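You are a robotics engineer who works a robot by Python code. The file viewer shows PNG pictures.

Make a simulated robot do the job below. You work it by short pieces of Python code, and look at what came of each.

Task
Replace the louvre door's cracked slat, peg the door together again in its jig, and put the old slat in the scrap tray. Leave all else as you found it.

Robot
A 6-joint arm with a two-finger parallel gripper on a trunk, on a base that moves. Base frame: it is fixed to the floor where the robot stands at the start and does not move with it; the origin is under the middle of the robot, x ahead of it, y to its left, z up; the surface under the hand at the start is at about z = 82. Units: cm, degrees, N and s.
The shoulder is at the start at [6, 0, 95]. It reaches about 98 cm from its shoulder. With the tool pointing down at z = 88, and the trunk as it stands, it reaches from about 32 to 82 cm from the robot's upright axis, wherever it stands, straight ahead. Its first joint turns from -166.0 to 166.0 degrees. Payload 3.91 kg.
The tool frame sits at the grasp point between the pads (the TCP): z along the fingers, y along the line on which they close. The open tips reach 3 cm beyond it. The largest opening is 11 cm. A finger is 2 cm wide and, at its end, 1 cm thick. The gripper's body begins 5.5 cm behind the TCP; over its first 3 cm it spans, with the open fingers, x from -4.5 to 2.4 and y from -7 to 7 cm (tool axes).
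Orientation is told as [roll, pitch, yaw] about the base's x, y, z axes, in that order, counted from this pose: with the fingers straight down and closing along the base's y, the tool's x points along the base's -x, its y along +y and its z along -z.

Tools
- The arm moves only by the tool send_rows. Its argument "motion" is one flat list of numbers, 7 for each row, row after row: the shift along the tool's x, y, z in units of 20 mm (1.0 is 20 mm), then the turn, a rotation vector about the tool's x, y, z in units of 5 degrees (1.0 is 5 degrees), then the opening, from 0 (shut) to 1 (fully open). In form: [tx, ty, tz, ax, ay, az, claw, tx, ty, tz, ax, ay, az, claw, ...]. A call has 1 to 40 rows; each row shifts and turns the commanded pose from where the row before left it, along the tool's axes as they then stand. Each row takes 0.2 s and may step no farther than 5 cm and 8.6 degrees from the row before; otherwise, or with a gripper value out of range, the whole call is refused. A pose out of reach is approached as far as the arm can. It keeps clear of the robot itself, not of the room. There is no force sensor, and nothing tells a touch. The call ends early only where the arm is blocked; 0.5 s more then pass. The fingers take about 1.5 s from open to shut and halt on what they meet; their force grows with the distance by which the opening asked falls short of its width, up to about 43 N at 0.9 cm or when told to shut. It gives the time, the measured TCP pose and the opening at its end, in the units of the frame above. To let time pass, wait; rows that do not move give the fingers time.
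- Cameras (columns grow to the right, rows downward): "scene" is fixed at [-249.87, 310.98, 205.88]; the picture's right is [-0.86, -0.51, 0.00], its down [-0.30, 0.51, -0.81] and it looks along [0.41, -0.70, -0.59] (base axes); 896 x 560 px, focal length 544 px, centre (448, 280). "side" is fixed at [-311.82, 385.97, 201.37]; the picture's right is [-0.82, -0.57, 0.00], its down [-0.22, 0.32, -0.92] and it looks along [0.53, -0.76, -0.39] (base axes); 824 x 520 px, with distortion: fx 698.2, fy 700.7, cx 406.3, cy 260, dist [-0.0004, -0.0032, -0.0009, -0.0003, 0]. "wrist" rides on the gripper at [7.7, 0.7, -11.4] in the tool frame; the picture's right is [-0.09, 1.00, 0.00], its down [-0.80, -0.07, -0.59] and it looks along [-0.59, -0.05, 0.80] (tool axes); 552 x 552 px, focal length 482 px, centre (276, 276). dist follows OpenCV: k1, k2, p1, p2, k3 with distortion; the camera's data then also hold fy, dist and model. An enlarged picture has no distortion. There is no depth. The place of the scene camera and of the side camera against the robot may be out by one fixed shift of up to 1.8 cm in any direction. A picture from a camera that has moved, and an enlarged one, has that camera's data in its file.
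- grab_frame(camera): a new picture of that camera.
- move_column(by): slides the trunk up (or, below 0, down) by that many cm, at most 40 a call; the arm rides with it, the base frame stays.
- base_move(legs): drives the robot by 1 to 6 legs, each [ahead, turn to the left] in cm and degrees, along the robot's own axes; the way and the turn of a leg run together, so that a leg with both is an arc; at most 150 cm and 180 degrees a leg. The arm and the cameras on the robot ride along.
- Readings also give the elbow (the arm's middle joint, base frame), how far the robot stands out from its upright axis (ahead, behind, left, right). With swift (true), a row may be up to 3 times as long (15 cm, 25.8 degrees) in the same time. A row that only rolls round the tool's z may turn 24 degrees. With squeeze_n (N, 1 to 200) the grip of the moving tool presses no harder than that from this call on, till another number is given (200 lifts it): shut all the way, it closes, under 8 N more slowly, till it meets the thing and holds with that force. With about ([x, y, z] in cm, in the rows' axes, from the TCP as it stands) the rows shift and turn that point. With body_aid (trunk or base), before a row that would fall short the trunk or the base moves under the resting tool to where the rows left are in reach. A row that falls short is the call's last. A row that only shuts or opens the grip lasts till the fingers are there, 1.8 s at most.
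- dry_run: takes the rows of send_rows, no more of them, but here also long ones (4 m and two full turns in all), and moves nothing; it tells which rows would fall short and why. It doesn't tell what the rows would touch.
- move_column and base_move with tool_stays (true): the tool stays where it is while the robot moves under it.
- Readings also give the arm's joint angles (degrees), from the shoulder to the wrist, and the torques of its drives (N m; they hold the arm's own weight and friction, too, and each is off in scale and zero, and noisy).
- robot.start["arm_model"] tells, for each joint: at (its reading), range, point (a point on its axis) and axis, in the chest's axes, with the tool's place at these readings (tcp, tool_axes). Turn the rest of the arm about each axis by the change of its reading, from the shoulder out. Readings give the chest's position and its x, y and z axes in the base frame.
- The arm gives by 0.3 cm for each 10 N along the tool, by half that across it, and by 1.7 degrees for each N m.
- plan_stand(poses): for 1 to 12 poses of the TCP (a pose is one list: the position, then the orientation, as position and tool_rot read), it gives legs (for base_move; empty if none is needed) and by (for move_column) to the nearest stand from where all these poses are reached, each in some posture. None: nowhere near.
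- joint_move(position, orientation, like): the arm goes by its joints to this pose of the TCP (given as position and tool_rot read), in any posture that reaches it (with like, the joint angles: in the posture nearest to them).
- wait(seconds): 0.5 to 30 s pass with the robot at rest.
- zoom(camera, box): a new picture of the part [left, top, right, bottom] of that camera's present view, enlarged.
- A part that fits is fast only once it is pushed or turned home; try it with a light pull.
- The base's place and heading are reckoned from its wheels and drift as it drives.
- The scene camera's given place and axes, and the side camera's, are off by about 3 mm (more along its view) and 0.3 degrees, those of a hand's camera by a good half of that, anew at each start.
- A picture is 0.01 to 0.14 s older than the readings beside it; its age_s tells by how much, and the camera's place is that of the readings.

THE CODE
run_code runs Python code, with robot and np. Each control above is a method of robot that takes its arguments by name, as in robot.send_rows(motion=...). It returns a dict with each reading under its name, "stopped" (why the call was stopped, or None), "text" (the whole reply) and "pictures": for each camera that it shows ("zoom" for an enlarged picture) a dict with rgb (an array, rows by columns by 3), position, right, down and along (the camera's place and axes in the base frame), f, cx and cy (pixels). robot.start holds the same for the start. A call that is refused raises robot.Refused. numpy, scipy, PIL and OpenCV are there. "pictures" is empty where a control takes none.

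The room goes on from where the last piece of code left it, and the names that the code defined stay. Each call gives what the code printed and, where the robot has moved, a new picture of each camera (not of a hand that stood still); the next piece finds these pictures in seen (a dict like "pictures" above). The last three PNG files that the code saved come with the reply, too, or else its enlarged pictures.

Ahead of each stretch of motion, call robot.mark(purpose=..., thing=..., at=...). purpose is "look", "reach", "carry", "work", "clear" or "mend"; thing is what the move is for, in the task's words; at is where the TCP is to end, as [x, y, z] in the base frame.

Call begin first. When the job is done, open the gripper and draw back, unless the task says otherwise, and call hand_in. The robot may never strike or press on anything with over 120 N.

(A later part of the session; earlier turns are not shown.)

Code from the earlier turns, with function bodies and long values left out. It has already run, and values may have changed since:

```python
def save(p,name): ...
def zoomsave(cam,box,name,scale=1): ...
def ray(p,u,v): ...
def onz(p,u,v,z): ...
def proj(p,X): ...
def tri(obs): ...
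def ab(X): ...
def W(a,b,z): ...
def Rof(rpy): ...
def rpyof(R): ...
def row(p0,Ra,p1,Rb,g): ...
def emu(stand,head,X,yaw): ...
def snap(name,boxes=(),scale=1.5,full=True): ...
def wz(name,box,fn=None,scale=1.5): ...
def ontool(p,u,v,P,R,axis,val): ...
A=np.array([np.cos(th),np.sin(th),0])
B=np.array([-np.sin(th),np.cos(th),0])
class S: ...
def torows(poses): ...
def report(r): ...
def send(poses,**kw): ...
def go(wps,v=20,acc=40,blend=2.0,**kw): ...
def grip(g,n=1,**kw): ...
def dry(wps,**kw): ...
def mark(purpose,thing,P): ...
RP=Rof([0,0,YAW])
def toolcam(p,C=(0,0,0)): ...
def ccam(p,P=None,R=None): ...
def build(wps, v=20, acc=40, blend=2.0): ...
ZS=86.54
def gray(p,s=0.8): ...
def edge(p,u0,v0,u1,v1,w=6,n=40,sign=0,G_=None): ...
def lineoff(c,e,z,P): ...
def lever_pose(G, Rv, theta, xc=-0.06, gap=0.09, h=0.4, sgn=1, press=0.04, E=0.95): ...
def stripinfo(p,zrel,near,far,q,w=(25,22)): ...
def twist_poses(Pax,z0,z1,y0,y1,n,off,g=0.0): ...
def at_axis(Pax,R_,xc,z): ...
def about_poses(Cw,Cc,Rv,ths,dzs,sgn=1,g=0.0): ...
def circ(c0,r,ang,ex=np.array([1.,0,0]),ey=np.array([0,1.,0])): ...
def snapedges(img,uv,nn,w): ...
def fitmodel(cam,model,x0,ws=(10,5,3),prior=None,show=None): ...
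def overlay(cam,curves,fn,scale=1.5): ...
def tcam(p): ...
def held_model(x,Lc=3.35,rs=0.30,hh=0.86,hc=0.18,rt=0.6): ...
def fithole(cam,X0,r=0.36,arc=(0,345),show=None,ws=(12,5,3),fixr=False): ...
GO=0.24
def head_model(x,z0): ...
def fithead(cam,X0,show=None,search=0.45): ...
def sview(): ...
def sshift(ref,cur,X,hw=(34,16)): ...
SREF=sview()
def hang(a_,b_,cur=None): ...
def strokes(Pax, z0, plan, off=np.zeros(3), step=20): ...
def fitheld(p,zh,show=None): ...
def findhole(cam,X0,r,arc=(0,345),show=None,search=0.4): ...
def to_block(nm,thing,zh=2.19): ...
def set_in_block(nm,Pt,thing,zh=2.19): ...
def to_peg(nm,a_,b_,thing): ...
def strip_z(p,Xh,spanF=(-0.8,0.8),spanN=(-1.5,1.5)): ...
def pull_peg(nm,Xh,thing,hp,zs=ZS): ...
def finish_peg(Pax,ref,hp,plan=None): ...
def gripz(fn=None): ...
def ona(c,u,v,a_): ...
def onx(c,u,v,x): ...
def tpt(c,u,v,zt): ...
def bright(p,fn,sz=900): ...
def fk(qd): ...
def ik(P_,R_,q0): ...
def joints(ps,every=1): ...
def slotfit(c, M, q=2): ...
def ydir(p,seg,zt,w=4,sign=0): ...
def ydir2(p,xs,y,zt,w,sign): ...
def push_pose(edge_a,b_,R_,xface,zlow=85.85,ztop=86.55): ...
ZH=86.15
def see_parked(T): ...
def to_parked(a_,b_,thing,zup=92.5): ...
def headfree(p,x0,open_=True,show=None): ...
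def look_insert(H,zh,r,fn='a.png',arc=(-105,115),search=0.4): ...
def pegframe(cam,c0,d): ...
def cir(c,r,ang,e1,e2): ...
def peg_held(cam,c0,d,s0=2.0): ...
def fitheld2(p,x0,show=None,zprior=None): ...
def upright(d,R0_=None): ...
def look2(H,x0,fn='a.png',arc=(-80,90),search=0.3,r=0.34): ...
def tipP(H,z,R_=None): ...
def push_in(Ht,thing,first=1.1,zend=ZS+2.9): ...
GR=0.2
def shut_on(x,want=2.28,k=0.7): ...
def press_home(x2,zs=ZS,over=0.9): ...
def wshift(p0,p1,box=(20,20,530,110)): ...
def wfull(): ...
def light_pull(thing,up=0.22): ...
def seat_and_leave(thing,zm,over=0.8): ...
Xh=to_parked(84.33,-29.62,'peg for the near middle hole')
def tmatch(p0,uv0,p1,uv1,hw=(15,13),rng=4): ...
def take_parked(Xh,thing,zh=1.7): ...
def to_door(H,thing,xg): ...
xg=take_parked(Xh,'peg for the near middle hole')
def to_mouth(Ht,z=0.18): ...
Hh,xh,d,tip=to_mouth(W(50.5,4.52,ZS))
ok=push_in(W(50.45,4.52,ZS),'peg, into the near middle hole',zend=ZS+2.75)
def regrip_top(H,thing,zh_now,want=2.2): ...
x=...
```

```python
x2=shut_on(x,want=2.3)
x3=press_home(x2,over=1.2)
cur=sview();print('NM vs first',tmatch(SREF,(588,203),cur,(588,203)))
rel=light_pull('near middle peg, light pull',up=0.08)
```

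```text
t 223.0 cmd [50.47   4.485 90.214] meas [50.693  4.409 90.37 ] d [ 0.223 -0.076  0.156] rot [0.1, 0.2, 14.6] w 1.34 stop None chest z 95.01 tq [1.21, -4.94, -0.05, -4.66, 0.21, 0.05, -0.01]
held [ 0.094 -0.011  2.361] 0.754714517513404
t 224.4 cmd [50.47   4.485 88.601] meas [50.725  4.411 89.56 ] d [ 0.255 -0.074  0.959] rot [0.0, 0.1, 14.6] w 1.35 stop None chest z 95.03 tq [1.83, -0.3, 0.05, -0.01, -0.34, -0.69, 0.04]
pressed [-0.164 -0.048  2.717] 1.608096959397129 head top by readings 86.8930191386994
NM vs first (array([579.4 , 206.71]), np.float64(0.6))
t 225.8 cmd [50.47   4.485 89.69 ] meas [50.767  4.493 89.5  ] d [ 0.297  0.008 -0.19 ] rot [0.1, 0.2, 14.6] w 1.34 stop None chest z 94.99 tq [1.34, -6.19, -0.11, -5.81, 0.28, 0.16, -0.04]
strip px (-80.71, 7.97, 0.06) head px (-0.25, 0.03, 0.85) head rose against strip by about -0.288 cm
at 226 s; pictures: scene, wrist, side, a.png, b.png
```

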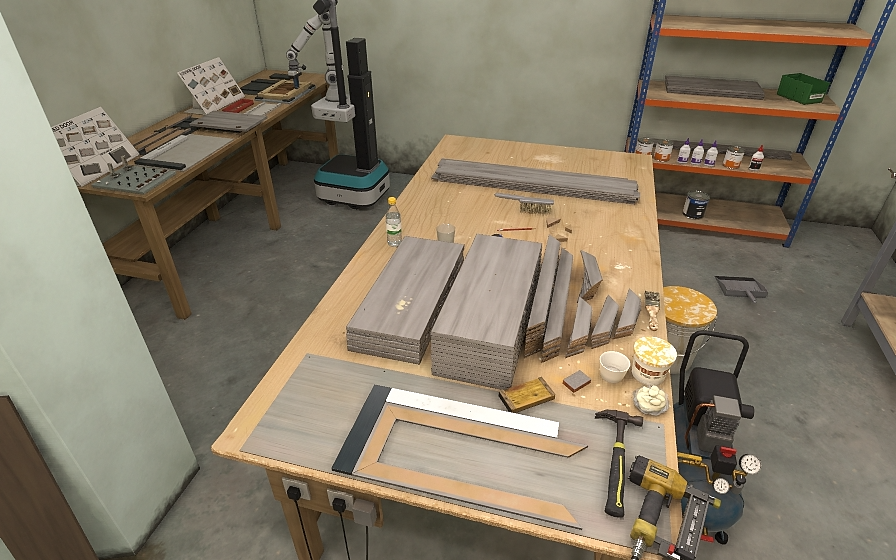

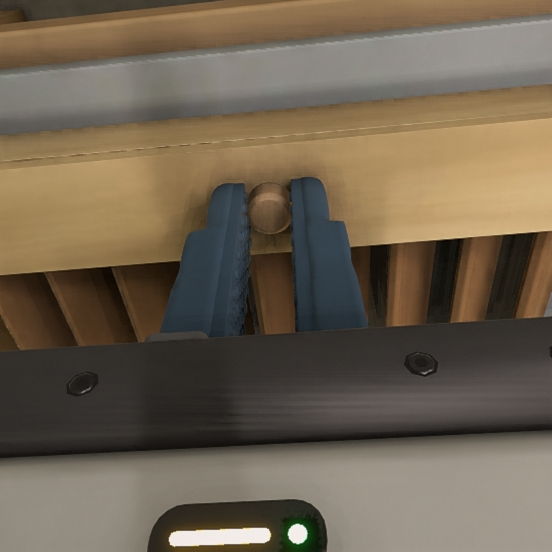

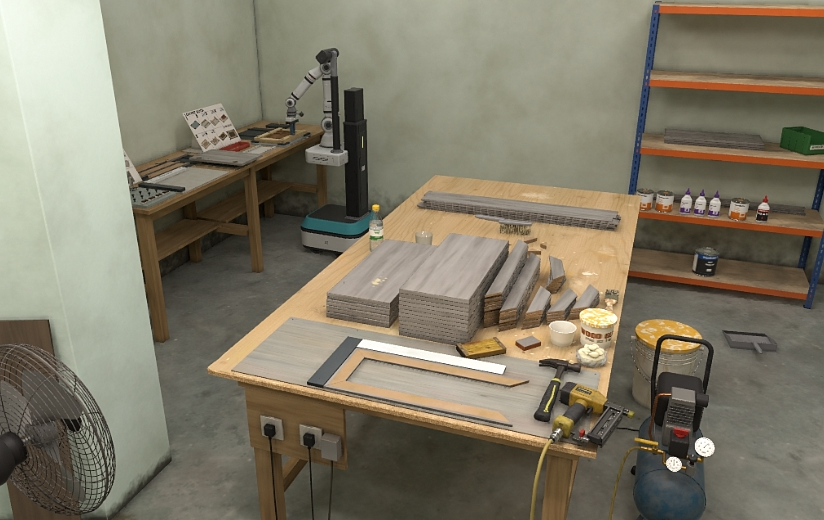

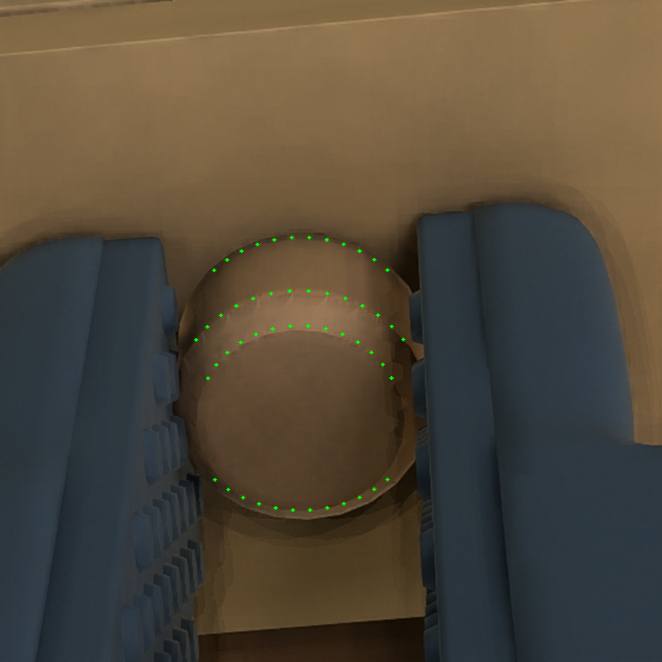

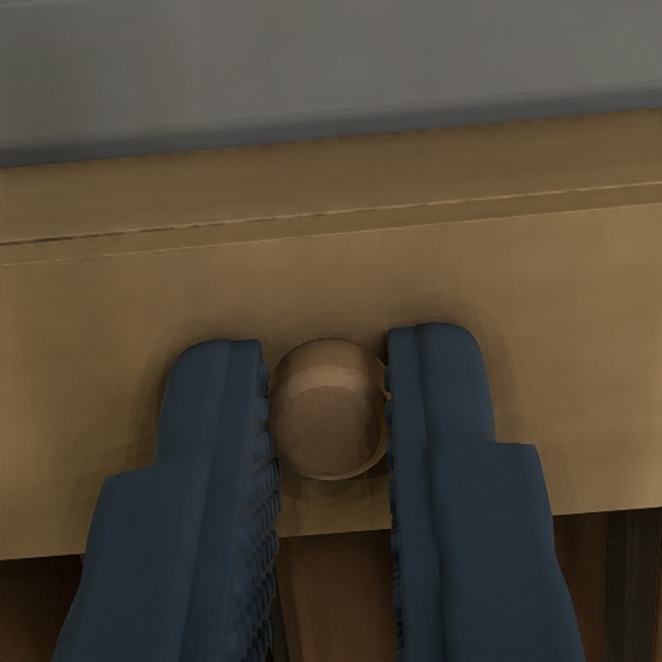

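```python
mark('clear','near middle peg',np.r_[S.P[:2],92.5])
grip(GO)
Xh=to_parked(84.36,-34.12,'peg for the near right hole')
cur=sview();print('NM vs first',tmatch(SREF,(588,203),cur,(588,203)),'FL',tmatch(SREF,(186,249),cur,(186,249)),'NL',tmatch(SREF,(469,275),cur,(469,275)))
zoomsave('side',[270,118,300,137],'c.png',1.2)
```

```text
t 227.4 cmd [50.47   4.485 89.69 ] meas [50.723  4.484 89.53 ] d [ 0.253 -0.002 -0.16 ] rot [0.1, 0.2, 14.6] w 2.66 stop None chest z 94.99 tq [1.29, -4.86, -0.01, -4.91, 0.24, 0.01, 0.0]
t 231.5 cmd [ 84.36 -34.12  90.  ] meas [ 84.415 -34.158  90.14 ] d [ 0.055 -0.038  0.14 ] rot [0.1, 0.2, 14.6] w 2.66 stop None chest z 94.99 tq [1.5, -21.53, -0.05, -5.98, 0.22, -0.01, 0.0]
head [ 84.387 -34.009  86.15 ] 1.12
NM vs first (array([587.63, 203.  ]), np.float64(0.99)) FL (array([186.72, 248.83]), np.float64(1.0)) NL (array([468.85, 274.85]), np.float64(1.0))
at 231 s; pictures: scene, wrist, side, a.png, c.png
```

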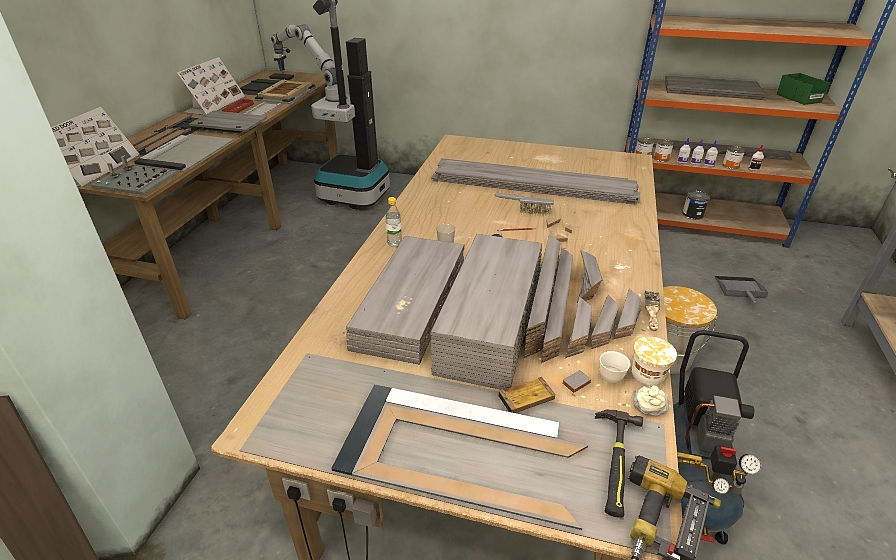

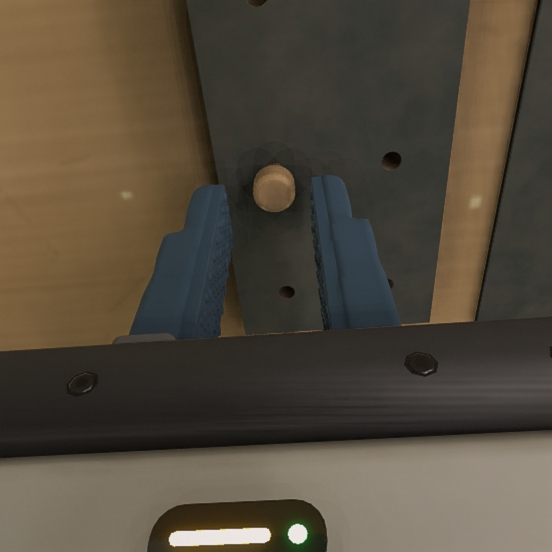

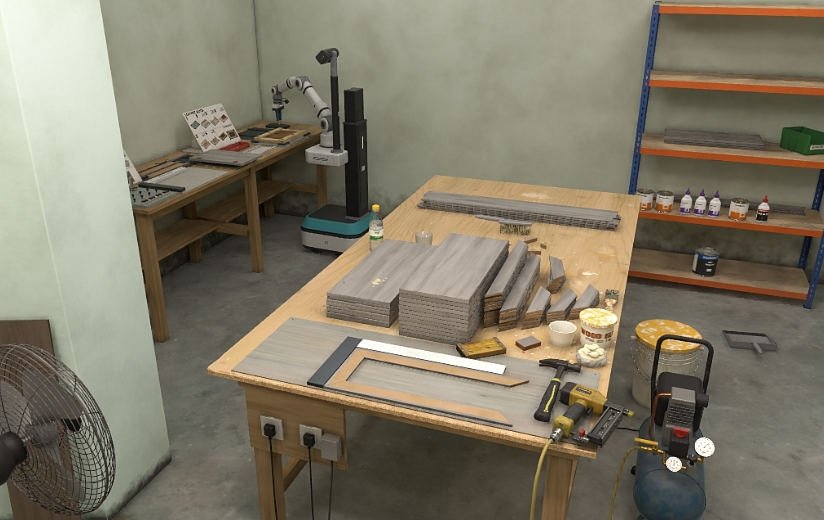

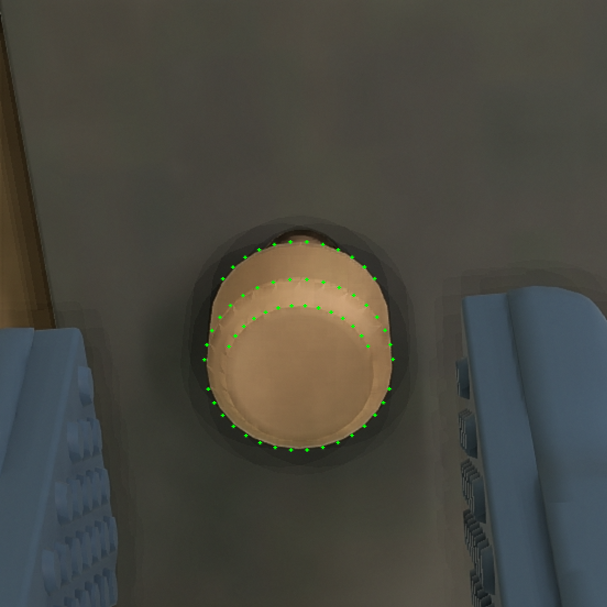

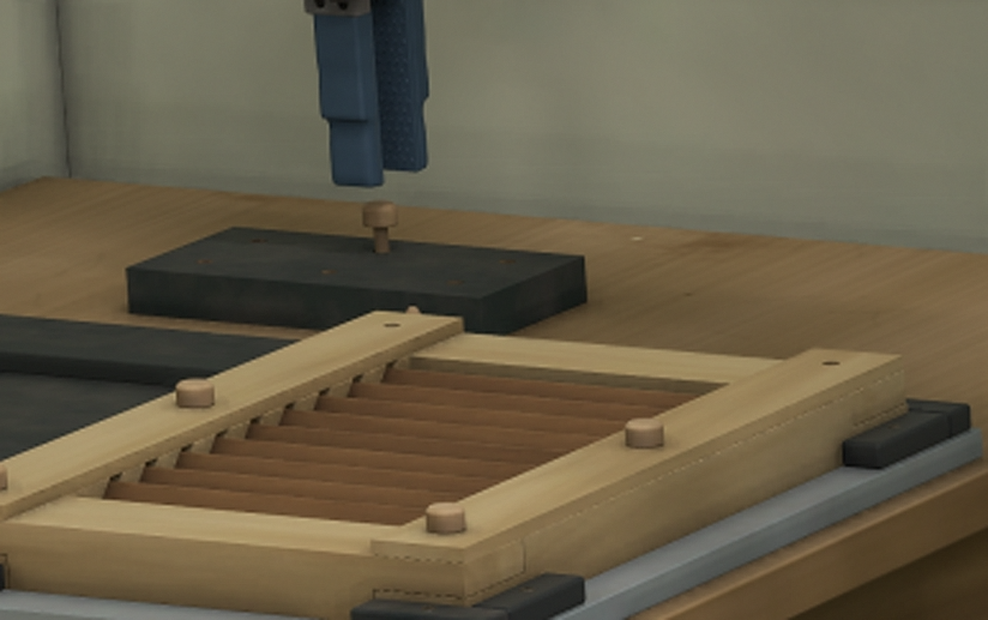

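```python
xg=take_parked(Xh+W(0.06,-0.04,0)-W(0,0,0),'peg for the near right hole',zh=1.62)
Hh,xh,d,tip=to_door(W(50.48,-11.25,ZS),'peg, into the near right hole',xg)
```

```text
t 232.6 cmd [ 84.447 -34.049  87.77 ] meas [ 84.682 -34.166  87.83 ] d [ 0.235 -0.117  0.06 ] rot [0.1, 0.2, 14.7] w 2.66 stop None chest z 94.99 tq [1.51, -21.51, -0.03, -5.91, 0.23, 0.01, -0.01]
head [ 84.116 -34.033  86.15 ] 1.181932277531248 [0.331 0.017 1.62 ] free [0.238 0.017 1.797] 0.4945800215370191
t 233.8 cmd [ 84.447 -34.037  87.77 ] meas [ 84.761 -34.063  87.99 ] d [ 0.314 -0.025  0.22 ] rot [0.1, 0.2, 14.6] w 1.33 stop None chest z 94.99 tq [1.32, -21.56, 0.02, -6.13, 0.23, 0.08, 0.04]
held [ 0.24  -0.012  1.866] 0.740216589183955
t 237.6 cmd [ 50.48  -11.25   93.006] meas [ 50.591 -11.334  93.19 ] d [ 0.111 -0.084  0.184] rot [0.1, 0.2, 14.6] w 1.33 stop None chest z 94.99 tq [1.01, -4.24, -0.14, -5.1, 0.16, 0.01, 0.04]
held [ 0.237 -0.017  1.866  0.007  0.016] 0.26 tip [ 50.215 -11.208  87.44 ] hole [ 50.541 -11.177  86.54 ] 0.17 corr [0.325 0.03 ]
at 238 s; pictures: scene, wrist, side, b.png, c.png, a.png
```

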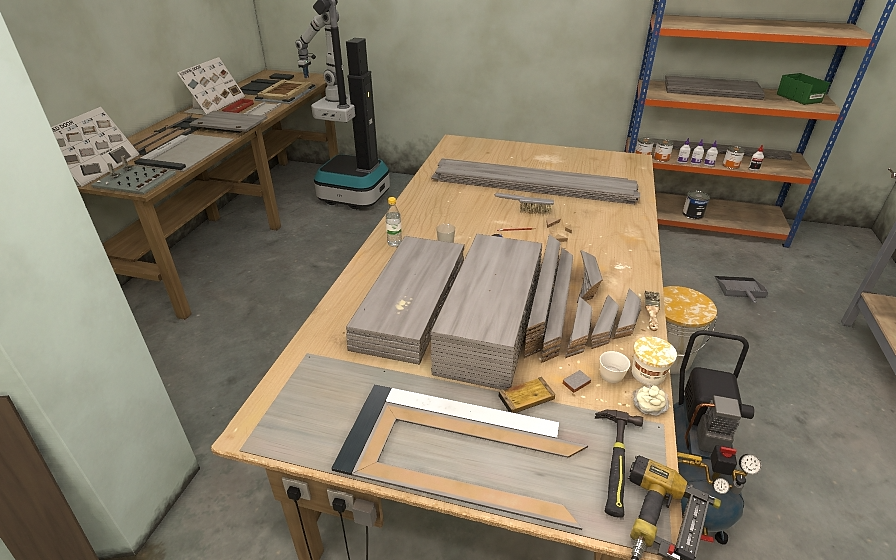

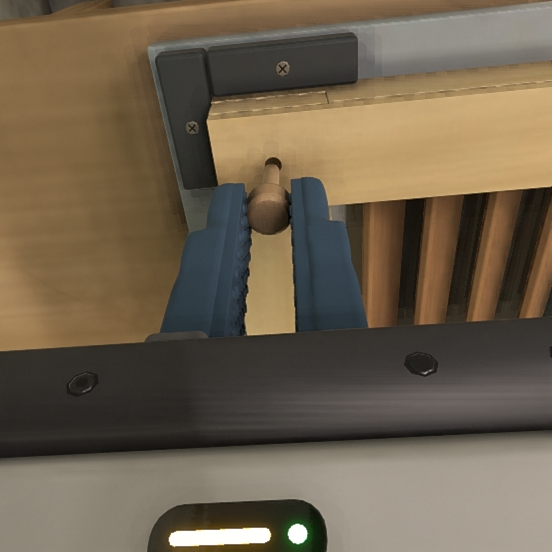

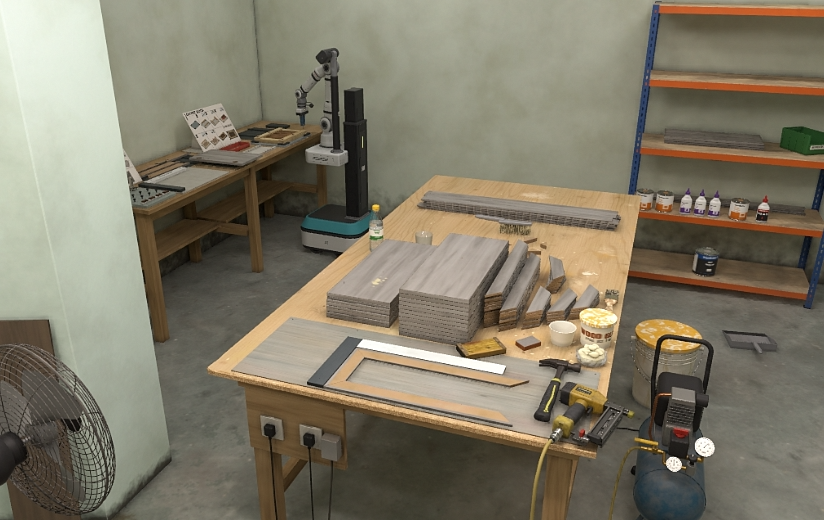

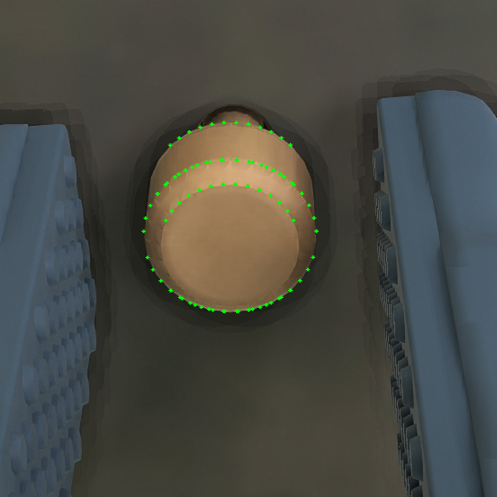

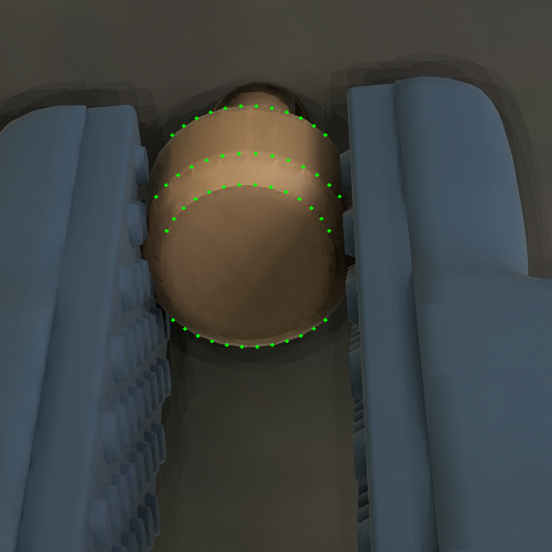

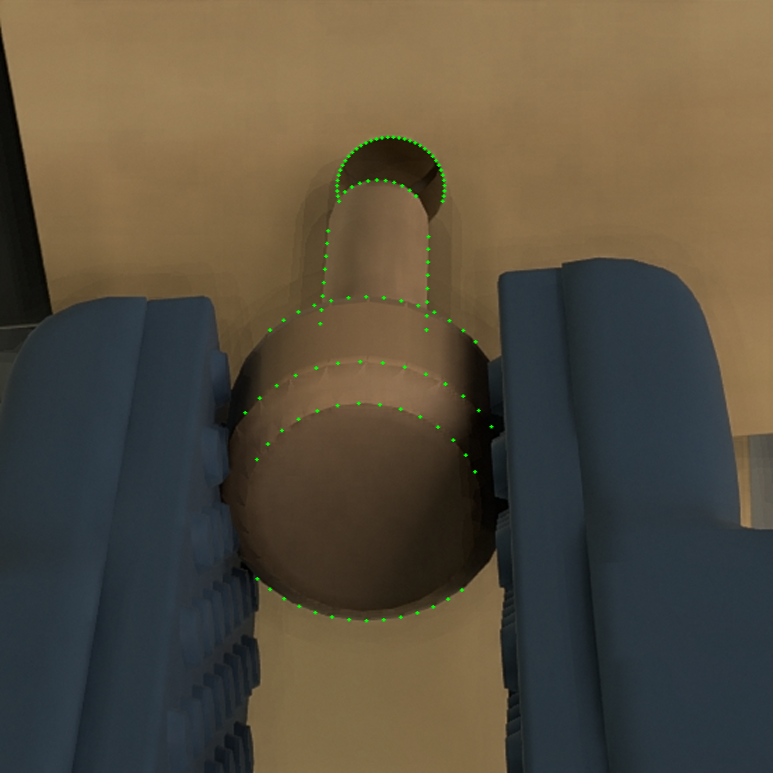

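```python
Hh,xh,d,tip=to_mouth(W(50.56,-11.2,ZS))
wz('v',[190,70,400,200],'b.png',1.6);
```

```text
t 238.7 cmd [ 50.783 -11.153  92.288] meas [ 51.151 -11.171  92.49 ] d [ 0.368 -0.018  0.202] rot [-0.7, -0.4, 14.7] w 1.33 stop None chest z 94.99 tq [1.12, -3.93, -0.01, -5.27, 0.13, -0.01, 0.03]
held [ 0.236 -0.018  1.867  0.008  0.016] 0.28 tip [ 50.56  -11.2    86.719] hole [ 50.522 -11.056  86.288] 0.1 corr [-0.037  0.145]
dz 0.25234197388878954
at 239 s; pictures: scene, wrist, side, a.png, b.png
```

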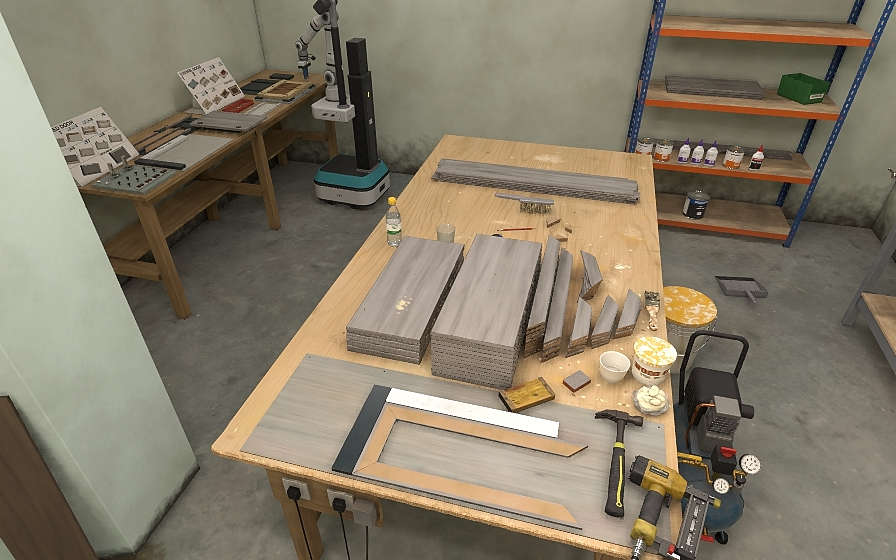

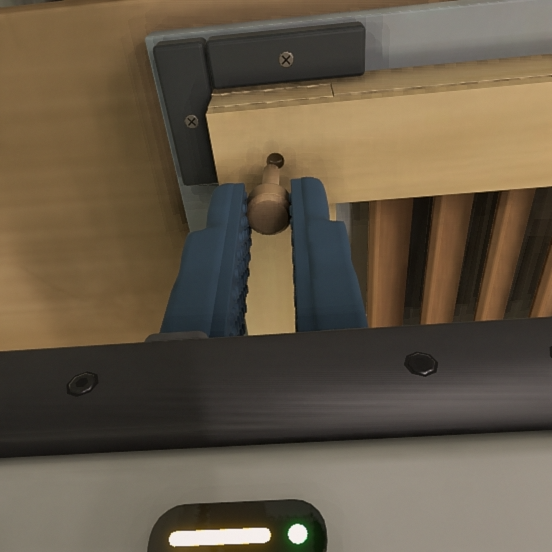

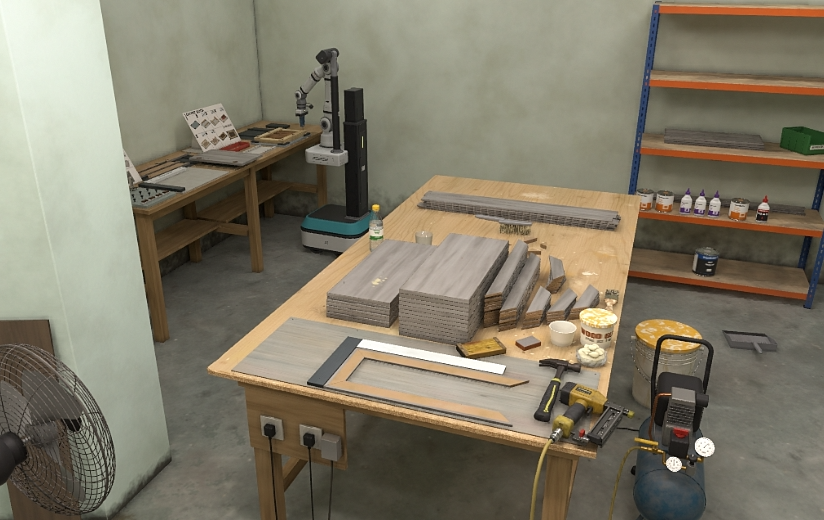

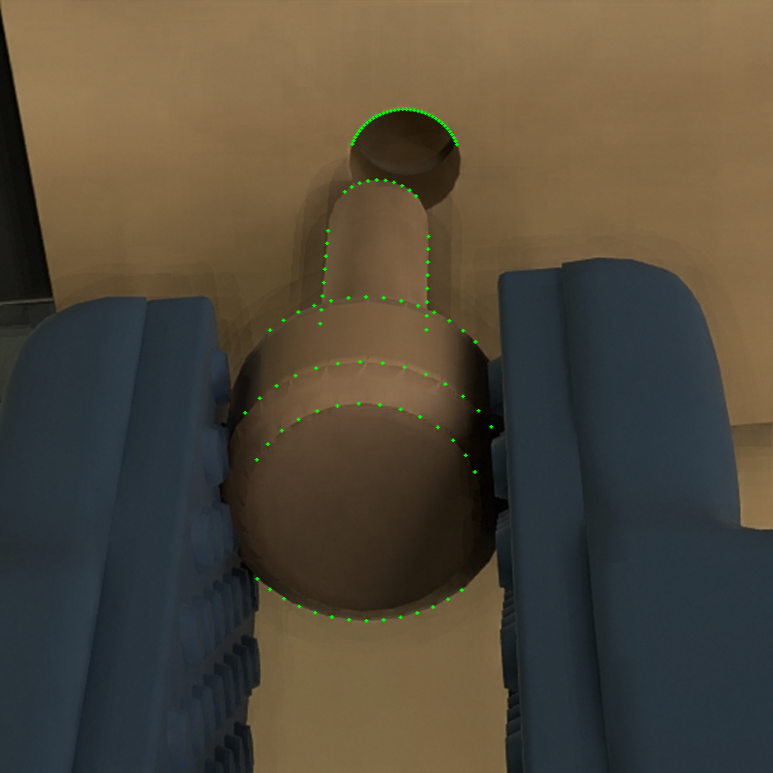

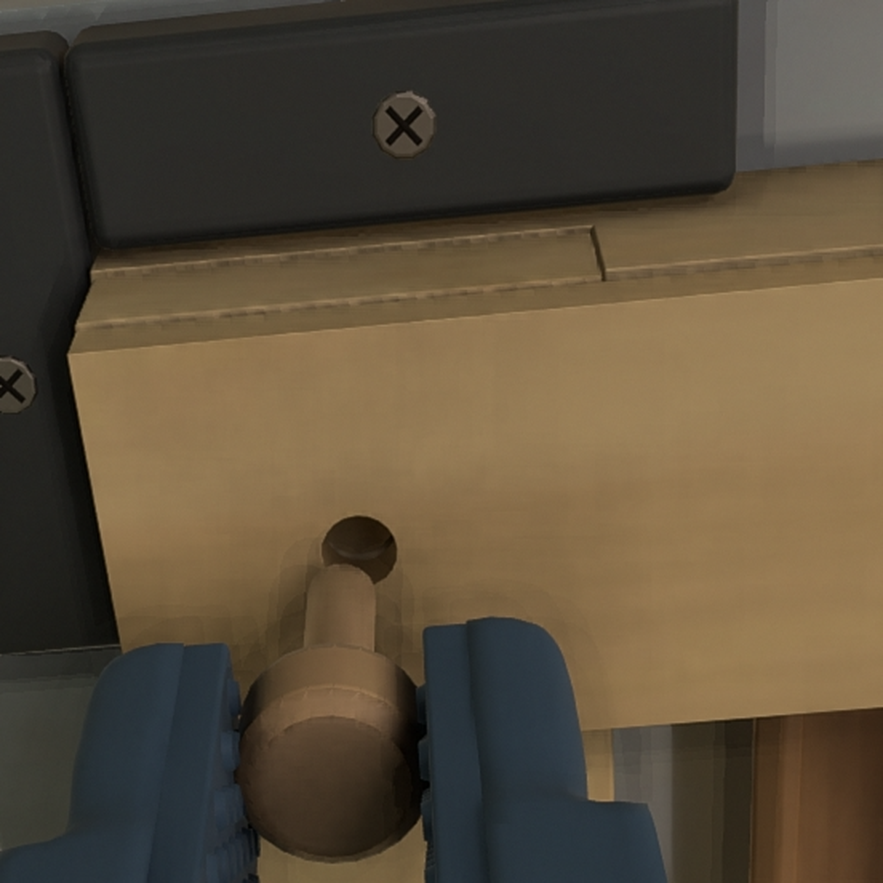

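```python
ok=push_in(W(50.51,-11.09,ZS),'peg, into the near right hole',first=1.3,zend=ZS+2.8)
print(ok)
if ok and S.last['position'][2]<90.1: x=regrip_top(W(50.51,-11.14,ZS),'near right peg, pressed home',xh[2])
```

```text
t 239.9 cmd [ 50.733 -11.043  90.809] meas [ 51.18  -11.179  91.59 ] d [ 0.447 -0.136  0.781] rot [-1.0, -0.7, 14.6] w 1.34 stop None chest z 95.08 tq [1.05, -0.32, 0.12, -0.52, 0.48, -0.12, -0.01]
head [ 0.26   0.004 -0.01  -0.029] 0.9047598295533912 dz 0.7814574241683516
False
at 240 s; pictures: scene, wrist, side, b.png
```

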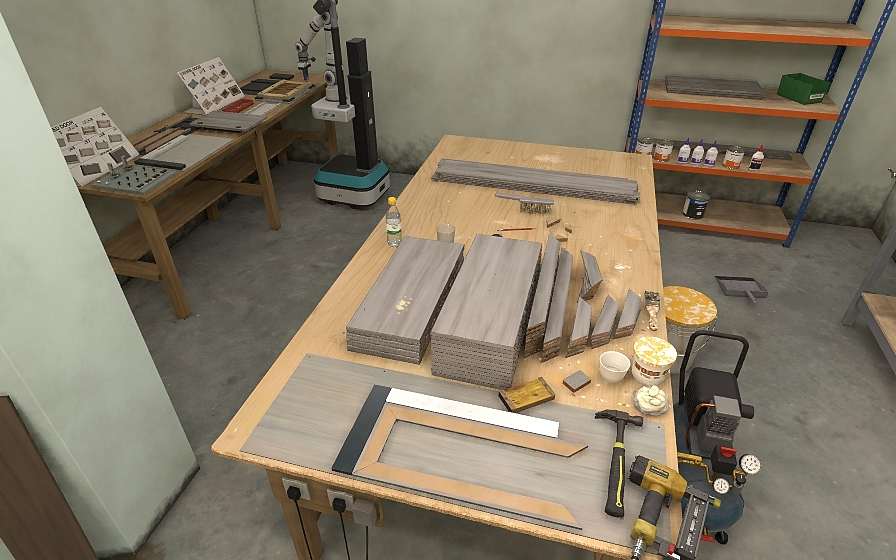

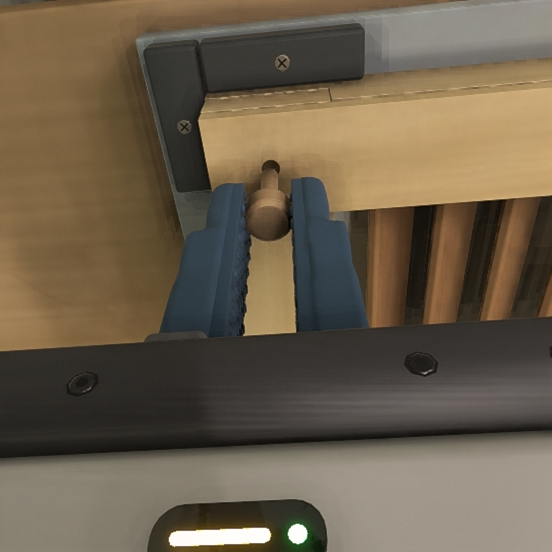

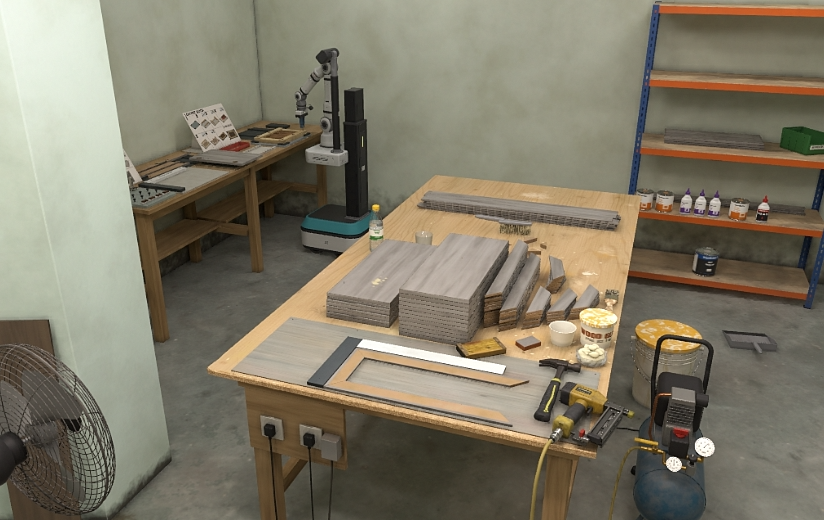

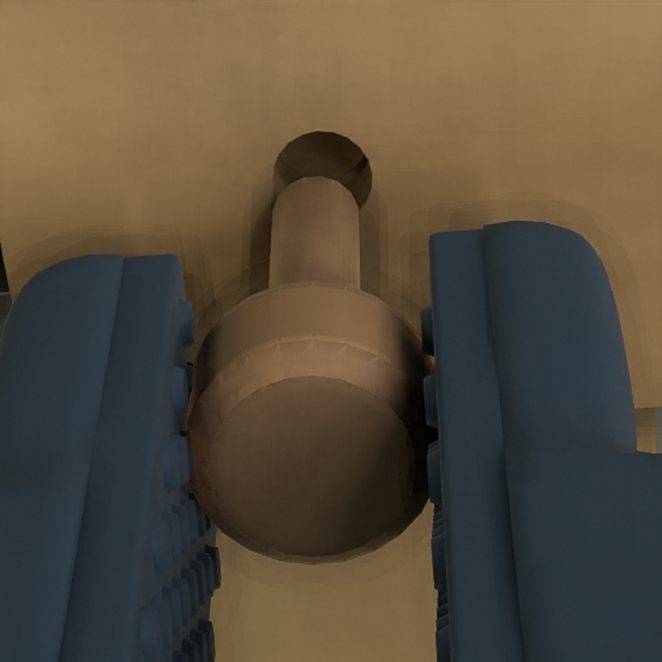

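```python
p=wz('li',[210,135,335,260]);sh=[]
best=None
for z0 in (1.2,1.35,1.5,1.65):
    x_,tp,rms=fitheld(p,z0)
    x,d,rms=fitheld2(p,[x_[0],x_[1],z0,x_[2],x_[3]]);print(z0,x,rms)
    if best is None or rms<best[0]: best=(rms,x,d)
rms,x,d=best
x,d,rms=fitheld2(p,x,sh);tip=x[:3]+3.7*d;print(x,tip)
cw=ccam(p);Tw=S.P+S.R@tip
Hh,rms2=findhole(cw,Tw,0.34,(-70,80),sh,0.45);overlay(cw,sh,'a.png',1.4)
print(ab(Tw),ab(Hh),ab(Hh-Tw), 'tip z by readings',S.last['position'][2]+0.05-tip[2])
```

```text
1.2 [ 0.233 -0.01   1.506  0.009 -0.003] 0.24817195405290007
1.35 [ 0.232 -0.01   1.507  0.009 -0.003] 0.2617935584232449
1.5 [ 0.232 -0.01   1.507  0.009 -0.003] 0.2613262567173224
1.65 [ 0.233 -0.01   1.505  0.009 -0.003] 0.2514337902372848
[ 0.233 -0.01   1.505  0.009 -0.003] [ 0.267 -0.022  5.205]
[ 50.505 -11.149  85.603] [ 50.398 -11.094  85.603] [-0.107  0.054  0.   ] tip z by readings 86.4350270284608
at 240 s; pictures: a.png
```

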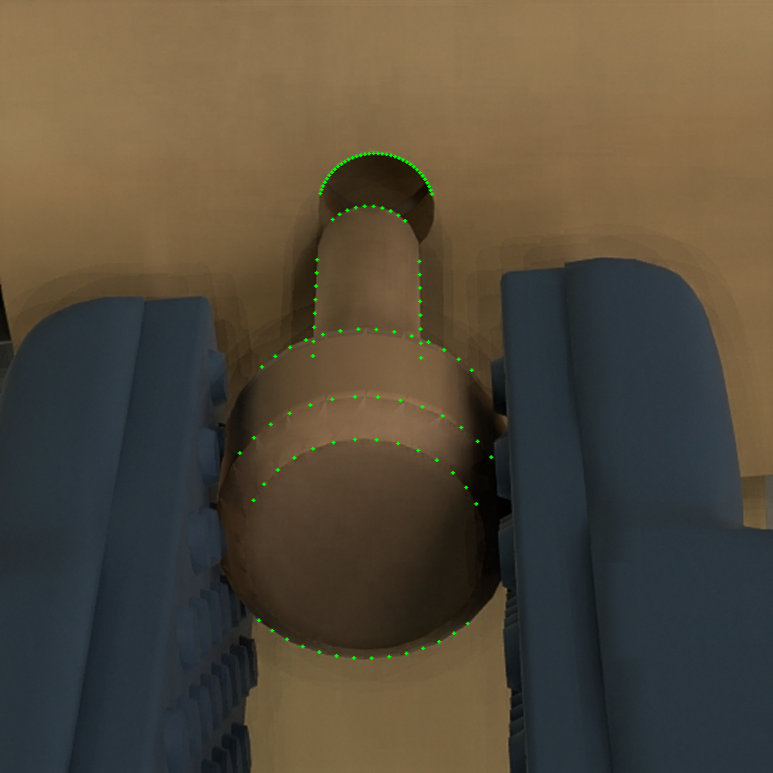

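```python
xh=x.copy()
a0,b0,_=ab(S.P)
mark('mend','peg, into the near right hole',W(a0-0.17,b0+0.05,89.4))
send([(W(a0,b0,91.42),S.R,0.0),(W(a0-0.1,b0+0.03,91.42),S.R,0.0),(W(a0-0.17,b0+0.04,91.36),S.R,0.0),(W(a0-0.17,b0+0.04,91.1),S.R,0.0)])
def look3(fn='a.png'):
    p=wz('li',[210,135,335,260],'b.png',1.2);sh=[];c=tcam(p)
    x,rms=fitmodel(c,lambda x:peg_held(c,np.array(x[:3]),[x[3],x[4],1.0])[:4],xh,ws=(7,4,3),prior=[9,9,0.1,0.02,0.02],show=sh)
    overlay(c,sh,fn,1.2)
    print('head',x,rms,'tip z by readings',S.last['position'][2]+0.05-x[2]-3.7,'dz',S.last['position'][2]-S.P[2]);return x
x=look3()
```

```text
t 240.9 cmd [ 50.563 -11.003  91.1  ] meas [ 50.858 -11.187  91.15 ] d [ 0.294 -0.184  0.05 ] rot [-0.8, -0.4, 14.7] w 1.33 stop None chest z 95.01 tq [1.34, -4.95, -0.03, -4.57, 0.17, 0.1, 0.02]
head [ 0.24  -0.01   1.49   0.011 -0.004] 0.2629606127426589 tip z by readings 86.01025246549518 dz 0.05000000000001137
at 241 s; pictures: scene, wrist, side, b.png, a.png
```

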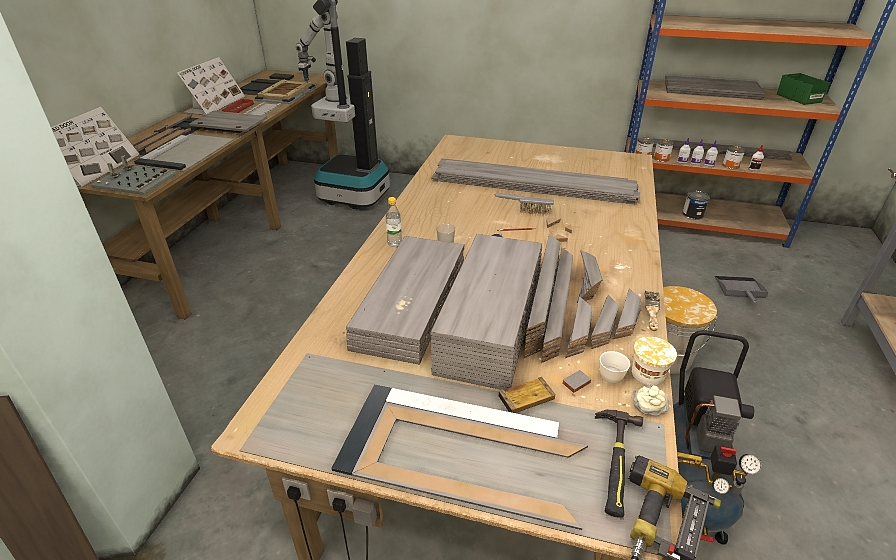

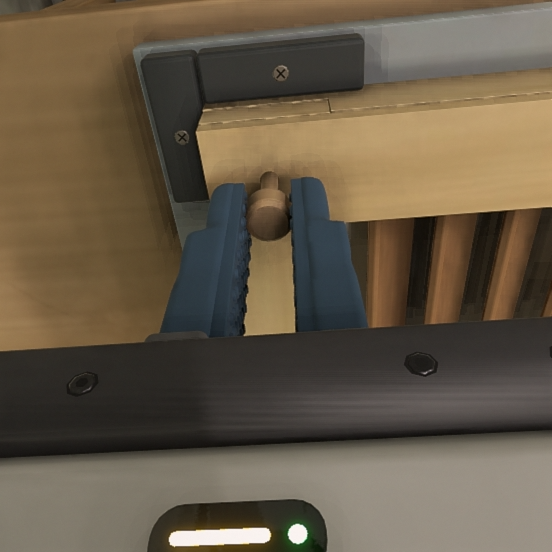

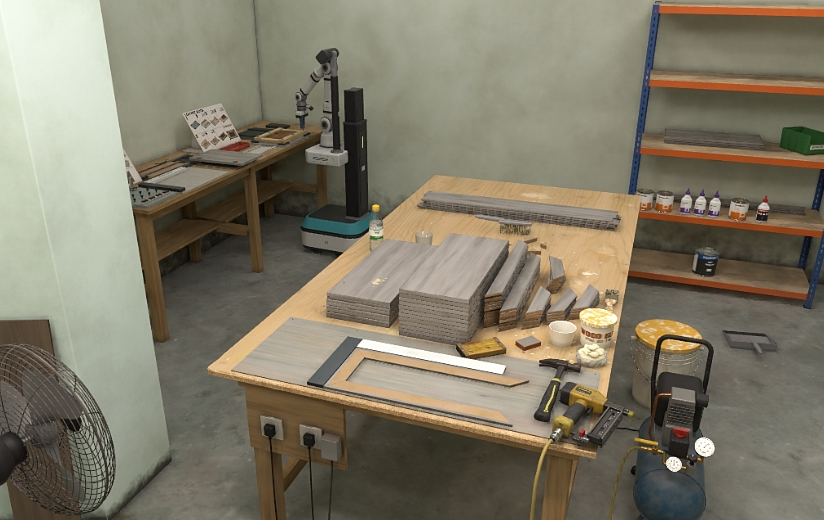

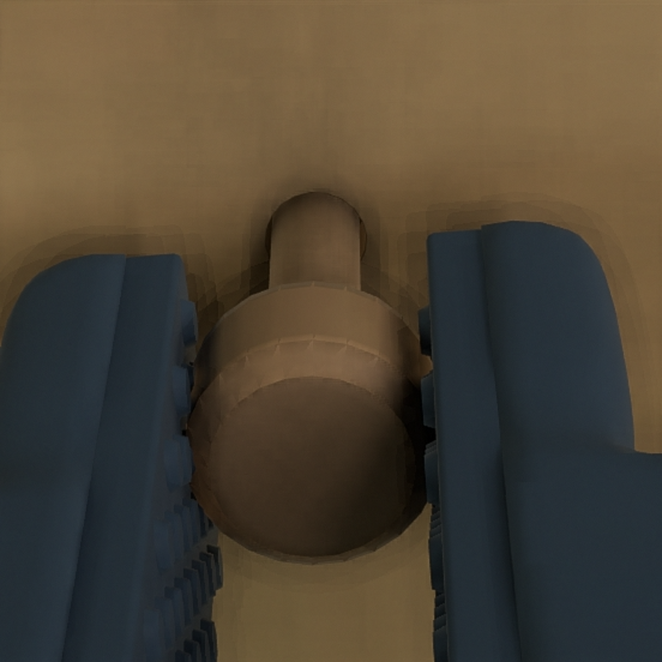

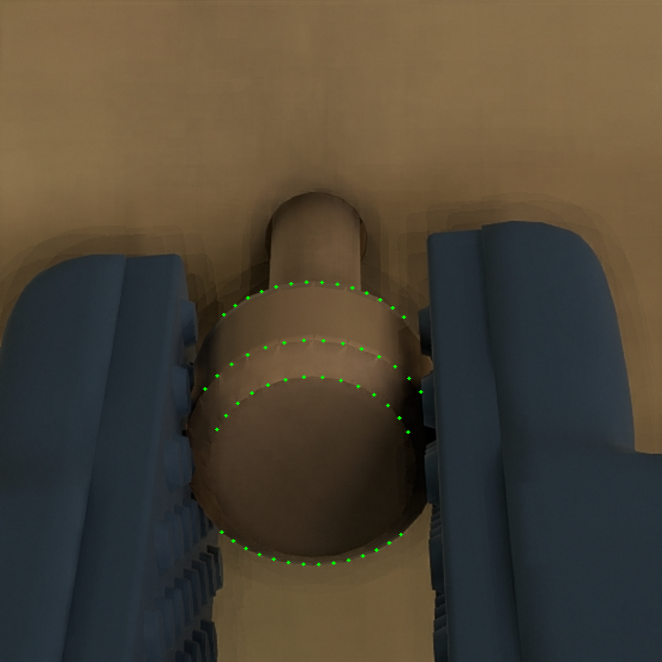

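```python
xh=x.copy();d=np.array([x[3],x[4],1.0]);d/=np.linalg.norm(d);tip=x[:3]+3.7*d
Tw=S.P+S.R@tip;print(ab(Tw))
RU=upright(d);Ht=Tw+0.04*A-0.03*B
mark('work','peg, into the near right hole',np.r_[tipP(Ht,0,RU)[:2],89.35])
send([(np.r_[tipP(Ht,0,RU)[:2],z],RU,0.0) for z in (90.85,90.5,90.15,89.85,89.55,89.3)])
x=look3()
```

```text
[ 50.32  -11.112  85.91 ]
t 242.5 cmd [ 50.583 -11.139  89.3  ] meas [ 50.873 -11.129  89.76 ] d [0.29 0.01 0.46] rot [0.2, -0.5, 14.7] w 1.33 stop None chest z 95.0 tq [1.04, -2.64, -0.11, -3.04, 0.5, -0.58, -0.03]
head [ 0.255 -0.006  1.452  0.017 -0.002] 0.2809409956883075 tip z by readings 84.65754806855554 dz 0.46000000000000796
at 242 s; pictures: scene, wrist, side, b.png, a.png
```

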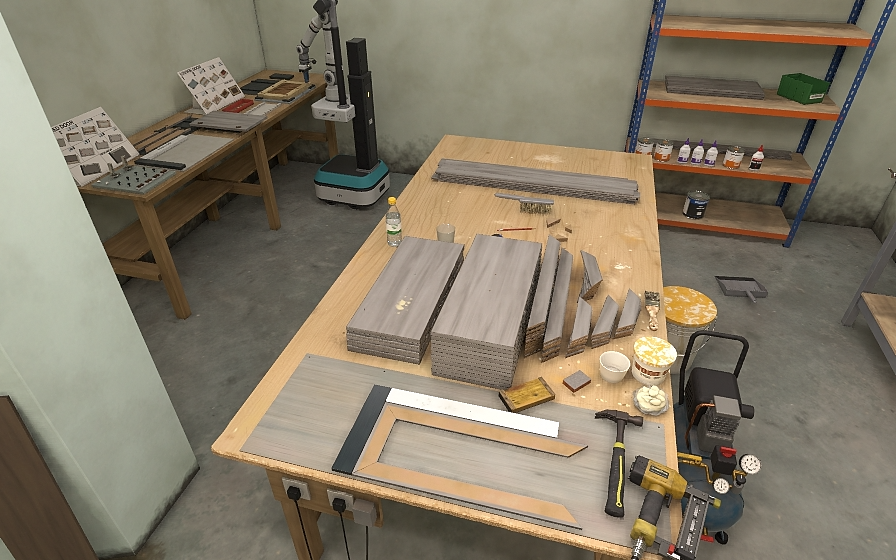

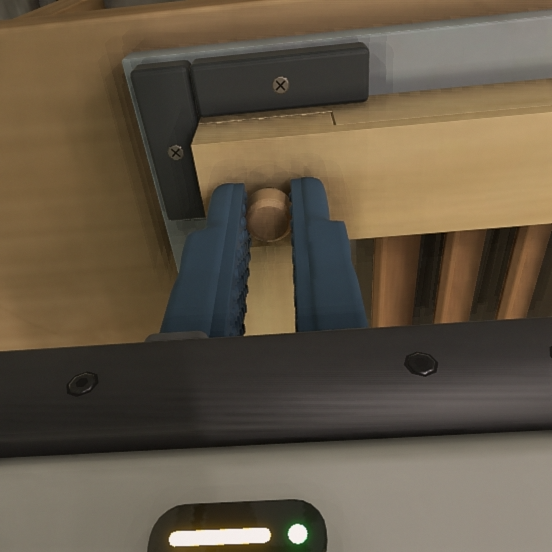

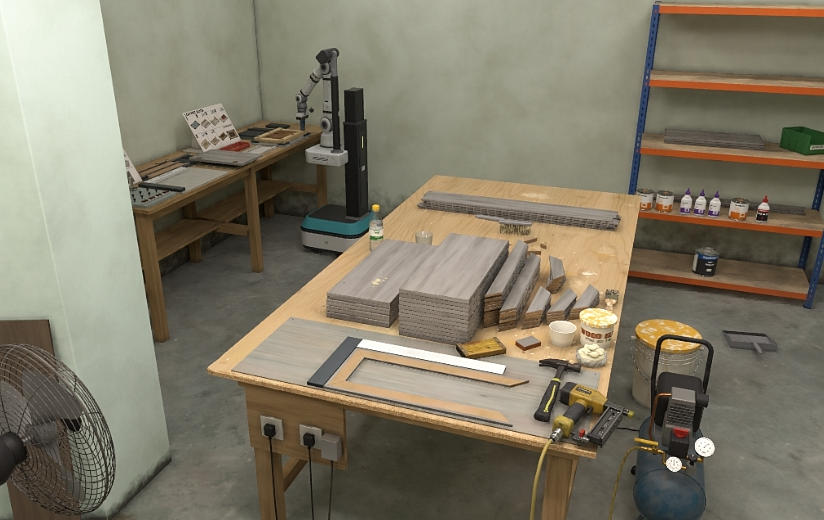

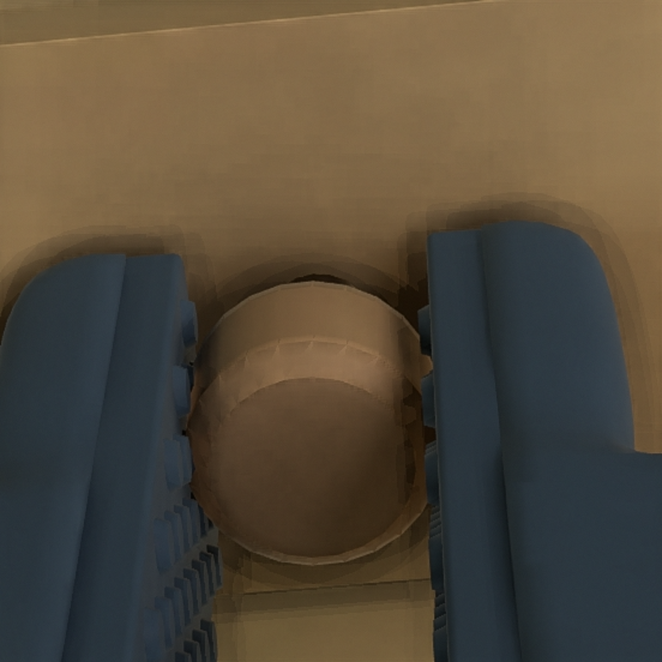

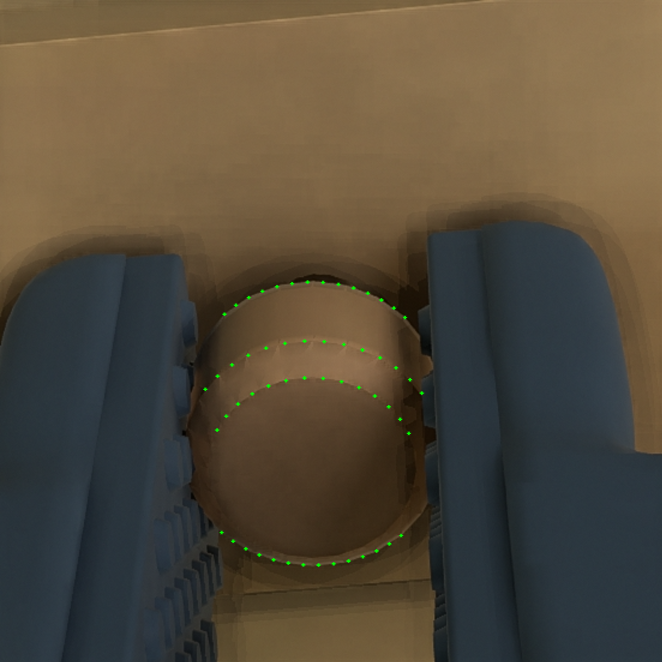

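```python
x=regrip_top(W(50.37,-11.15,ZS),'near right peg, pressed home',1.48,want=2.15)
if abs(x[1])<0.2 and abs(x[0])<0.3:
    x2=shut_on(x,want=2.28)
    x3=press_home(x2,zs=86.47,over=0.9)
zoomsave('side',[280,122,310,141],'c.png',1.2);
```

```text
t 243.5 cmd [ 50.37 -11.15  90.48] meas [ 50.693 -11.34   90.68 ] d [ 0.323 -0.19   0.2  ] rot [0.2, 0.3, 14.7] w 2.24 stop None chest z 94.91 tq [1.43, -4.83, 0.03, -4.74, 0.25, 0.03, 0.02]
head [ 50.223 -11.     88.33 ] 1.027015890461943 [0.147 0.15  2.15 ] free [0.091 0.148 2.265] 0.71579727415484
t 244.4 cmd [ 50.37  -11.061  90.491] meas [ 50.625 -11.167  90.63 ] d [ 0.255 -0.106  0.139] rot [0.1, 0.3, 14.7] w 1.36 stop None chest z 94.92 tq [1.18, -4.63, -0.07, -4.72, 0.31, 0.14, 0.06]
held [ 0.017 -0.015  2.307] 0.5230316825839996
t 245.7 cmd [ 50.37  -11.061  88.777] meas [ 50.717 -11.171  89.63 ] d [ 0.347 -0.109  0.853] rot [-0.1, 0.1, 14.7] w 1.36 stop None chest z 95.1 tq [0.95, -1.11, -0.05, -1.18, 0.86, -0.14, -0.04]
pressed [ 0.018 -0.012  2.293] 0.7655147829158163 head top by readings 87.38672146831549
at 246 s; pictures: scene, wrist, side, b.png, a.png, c.png
```

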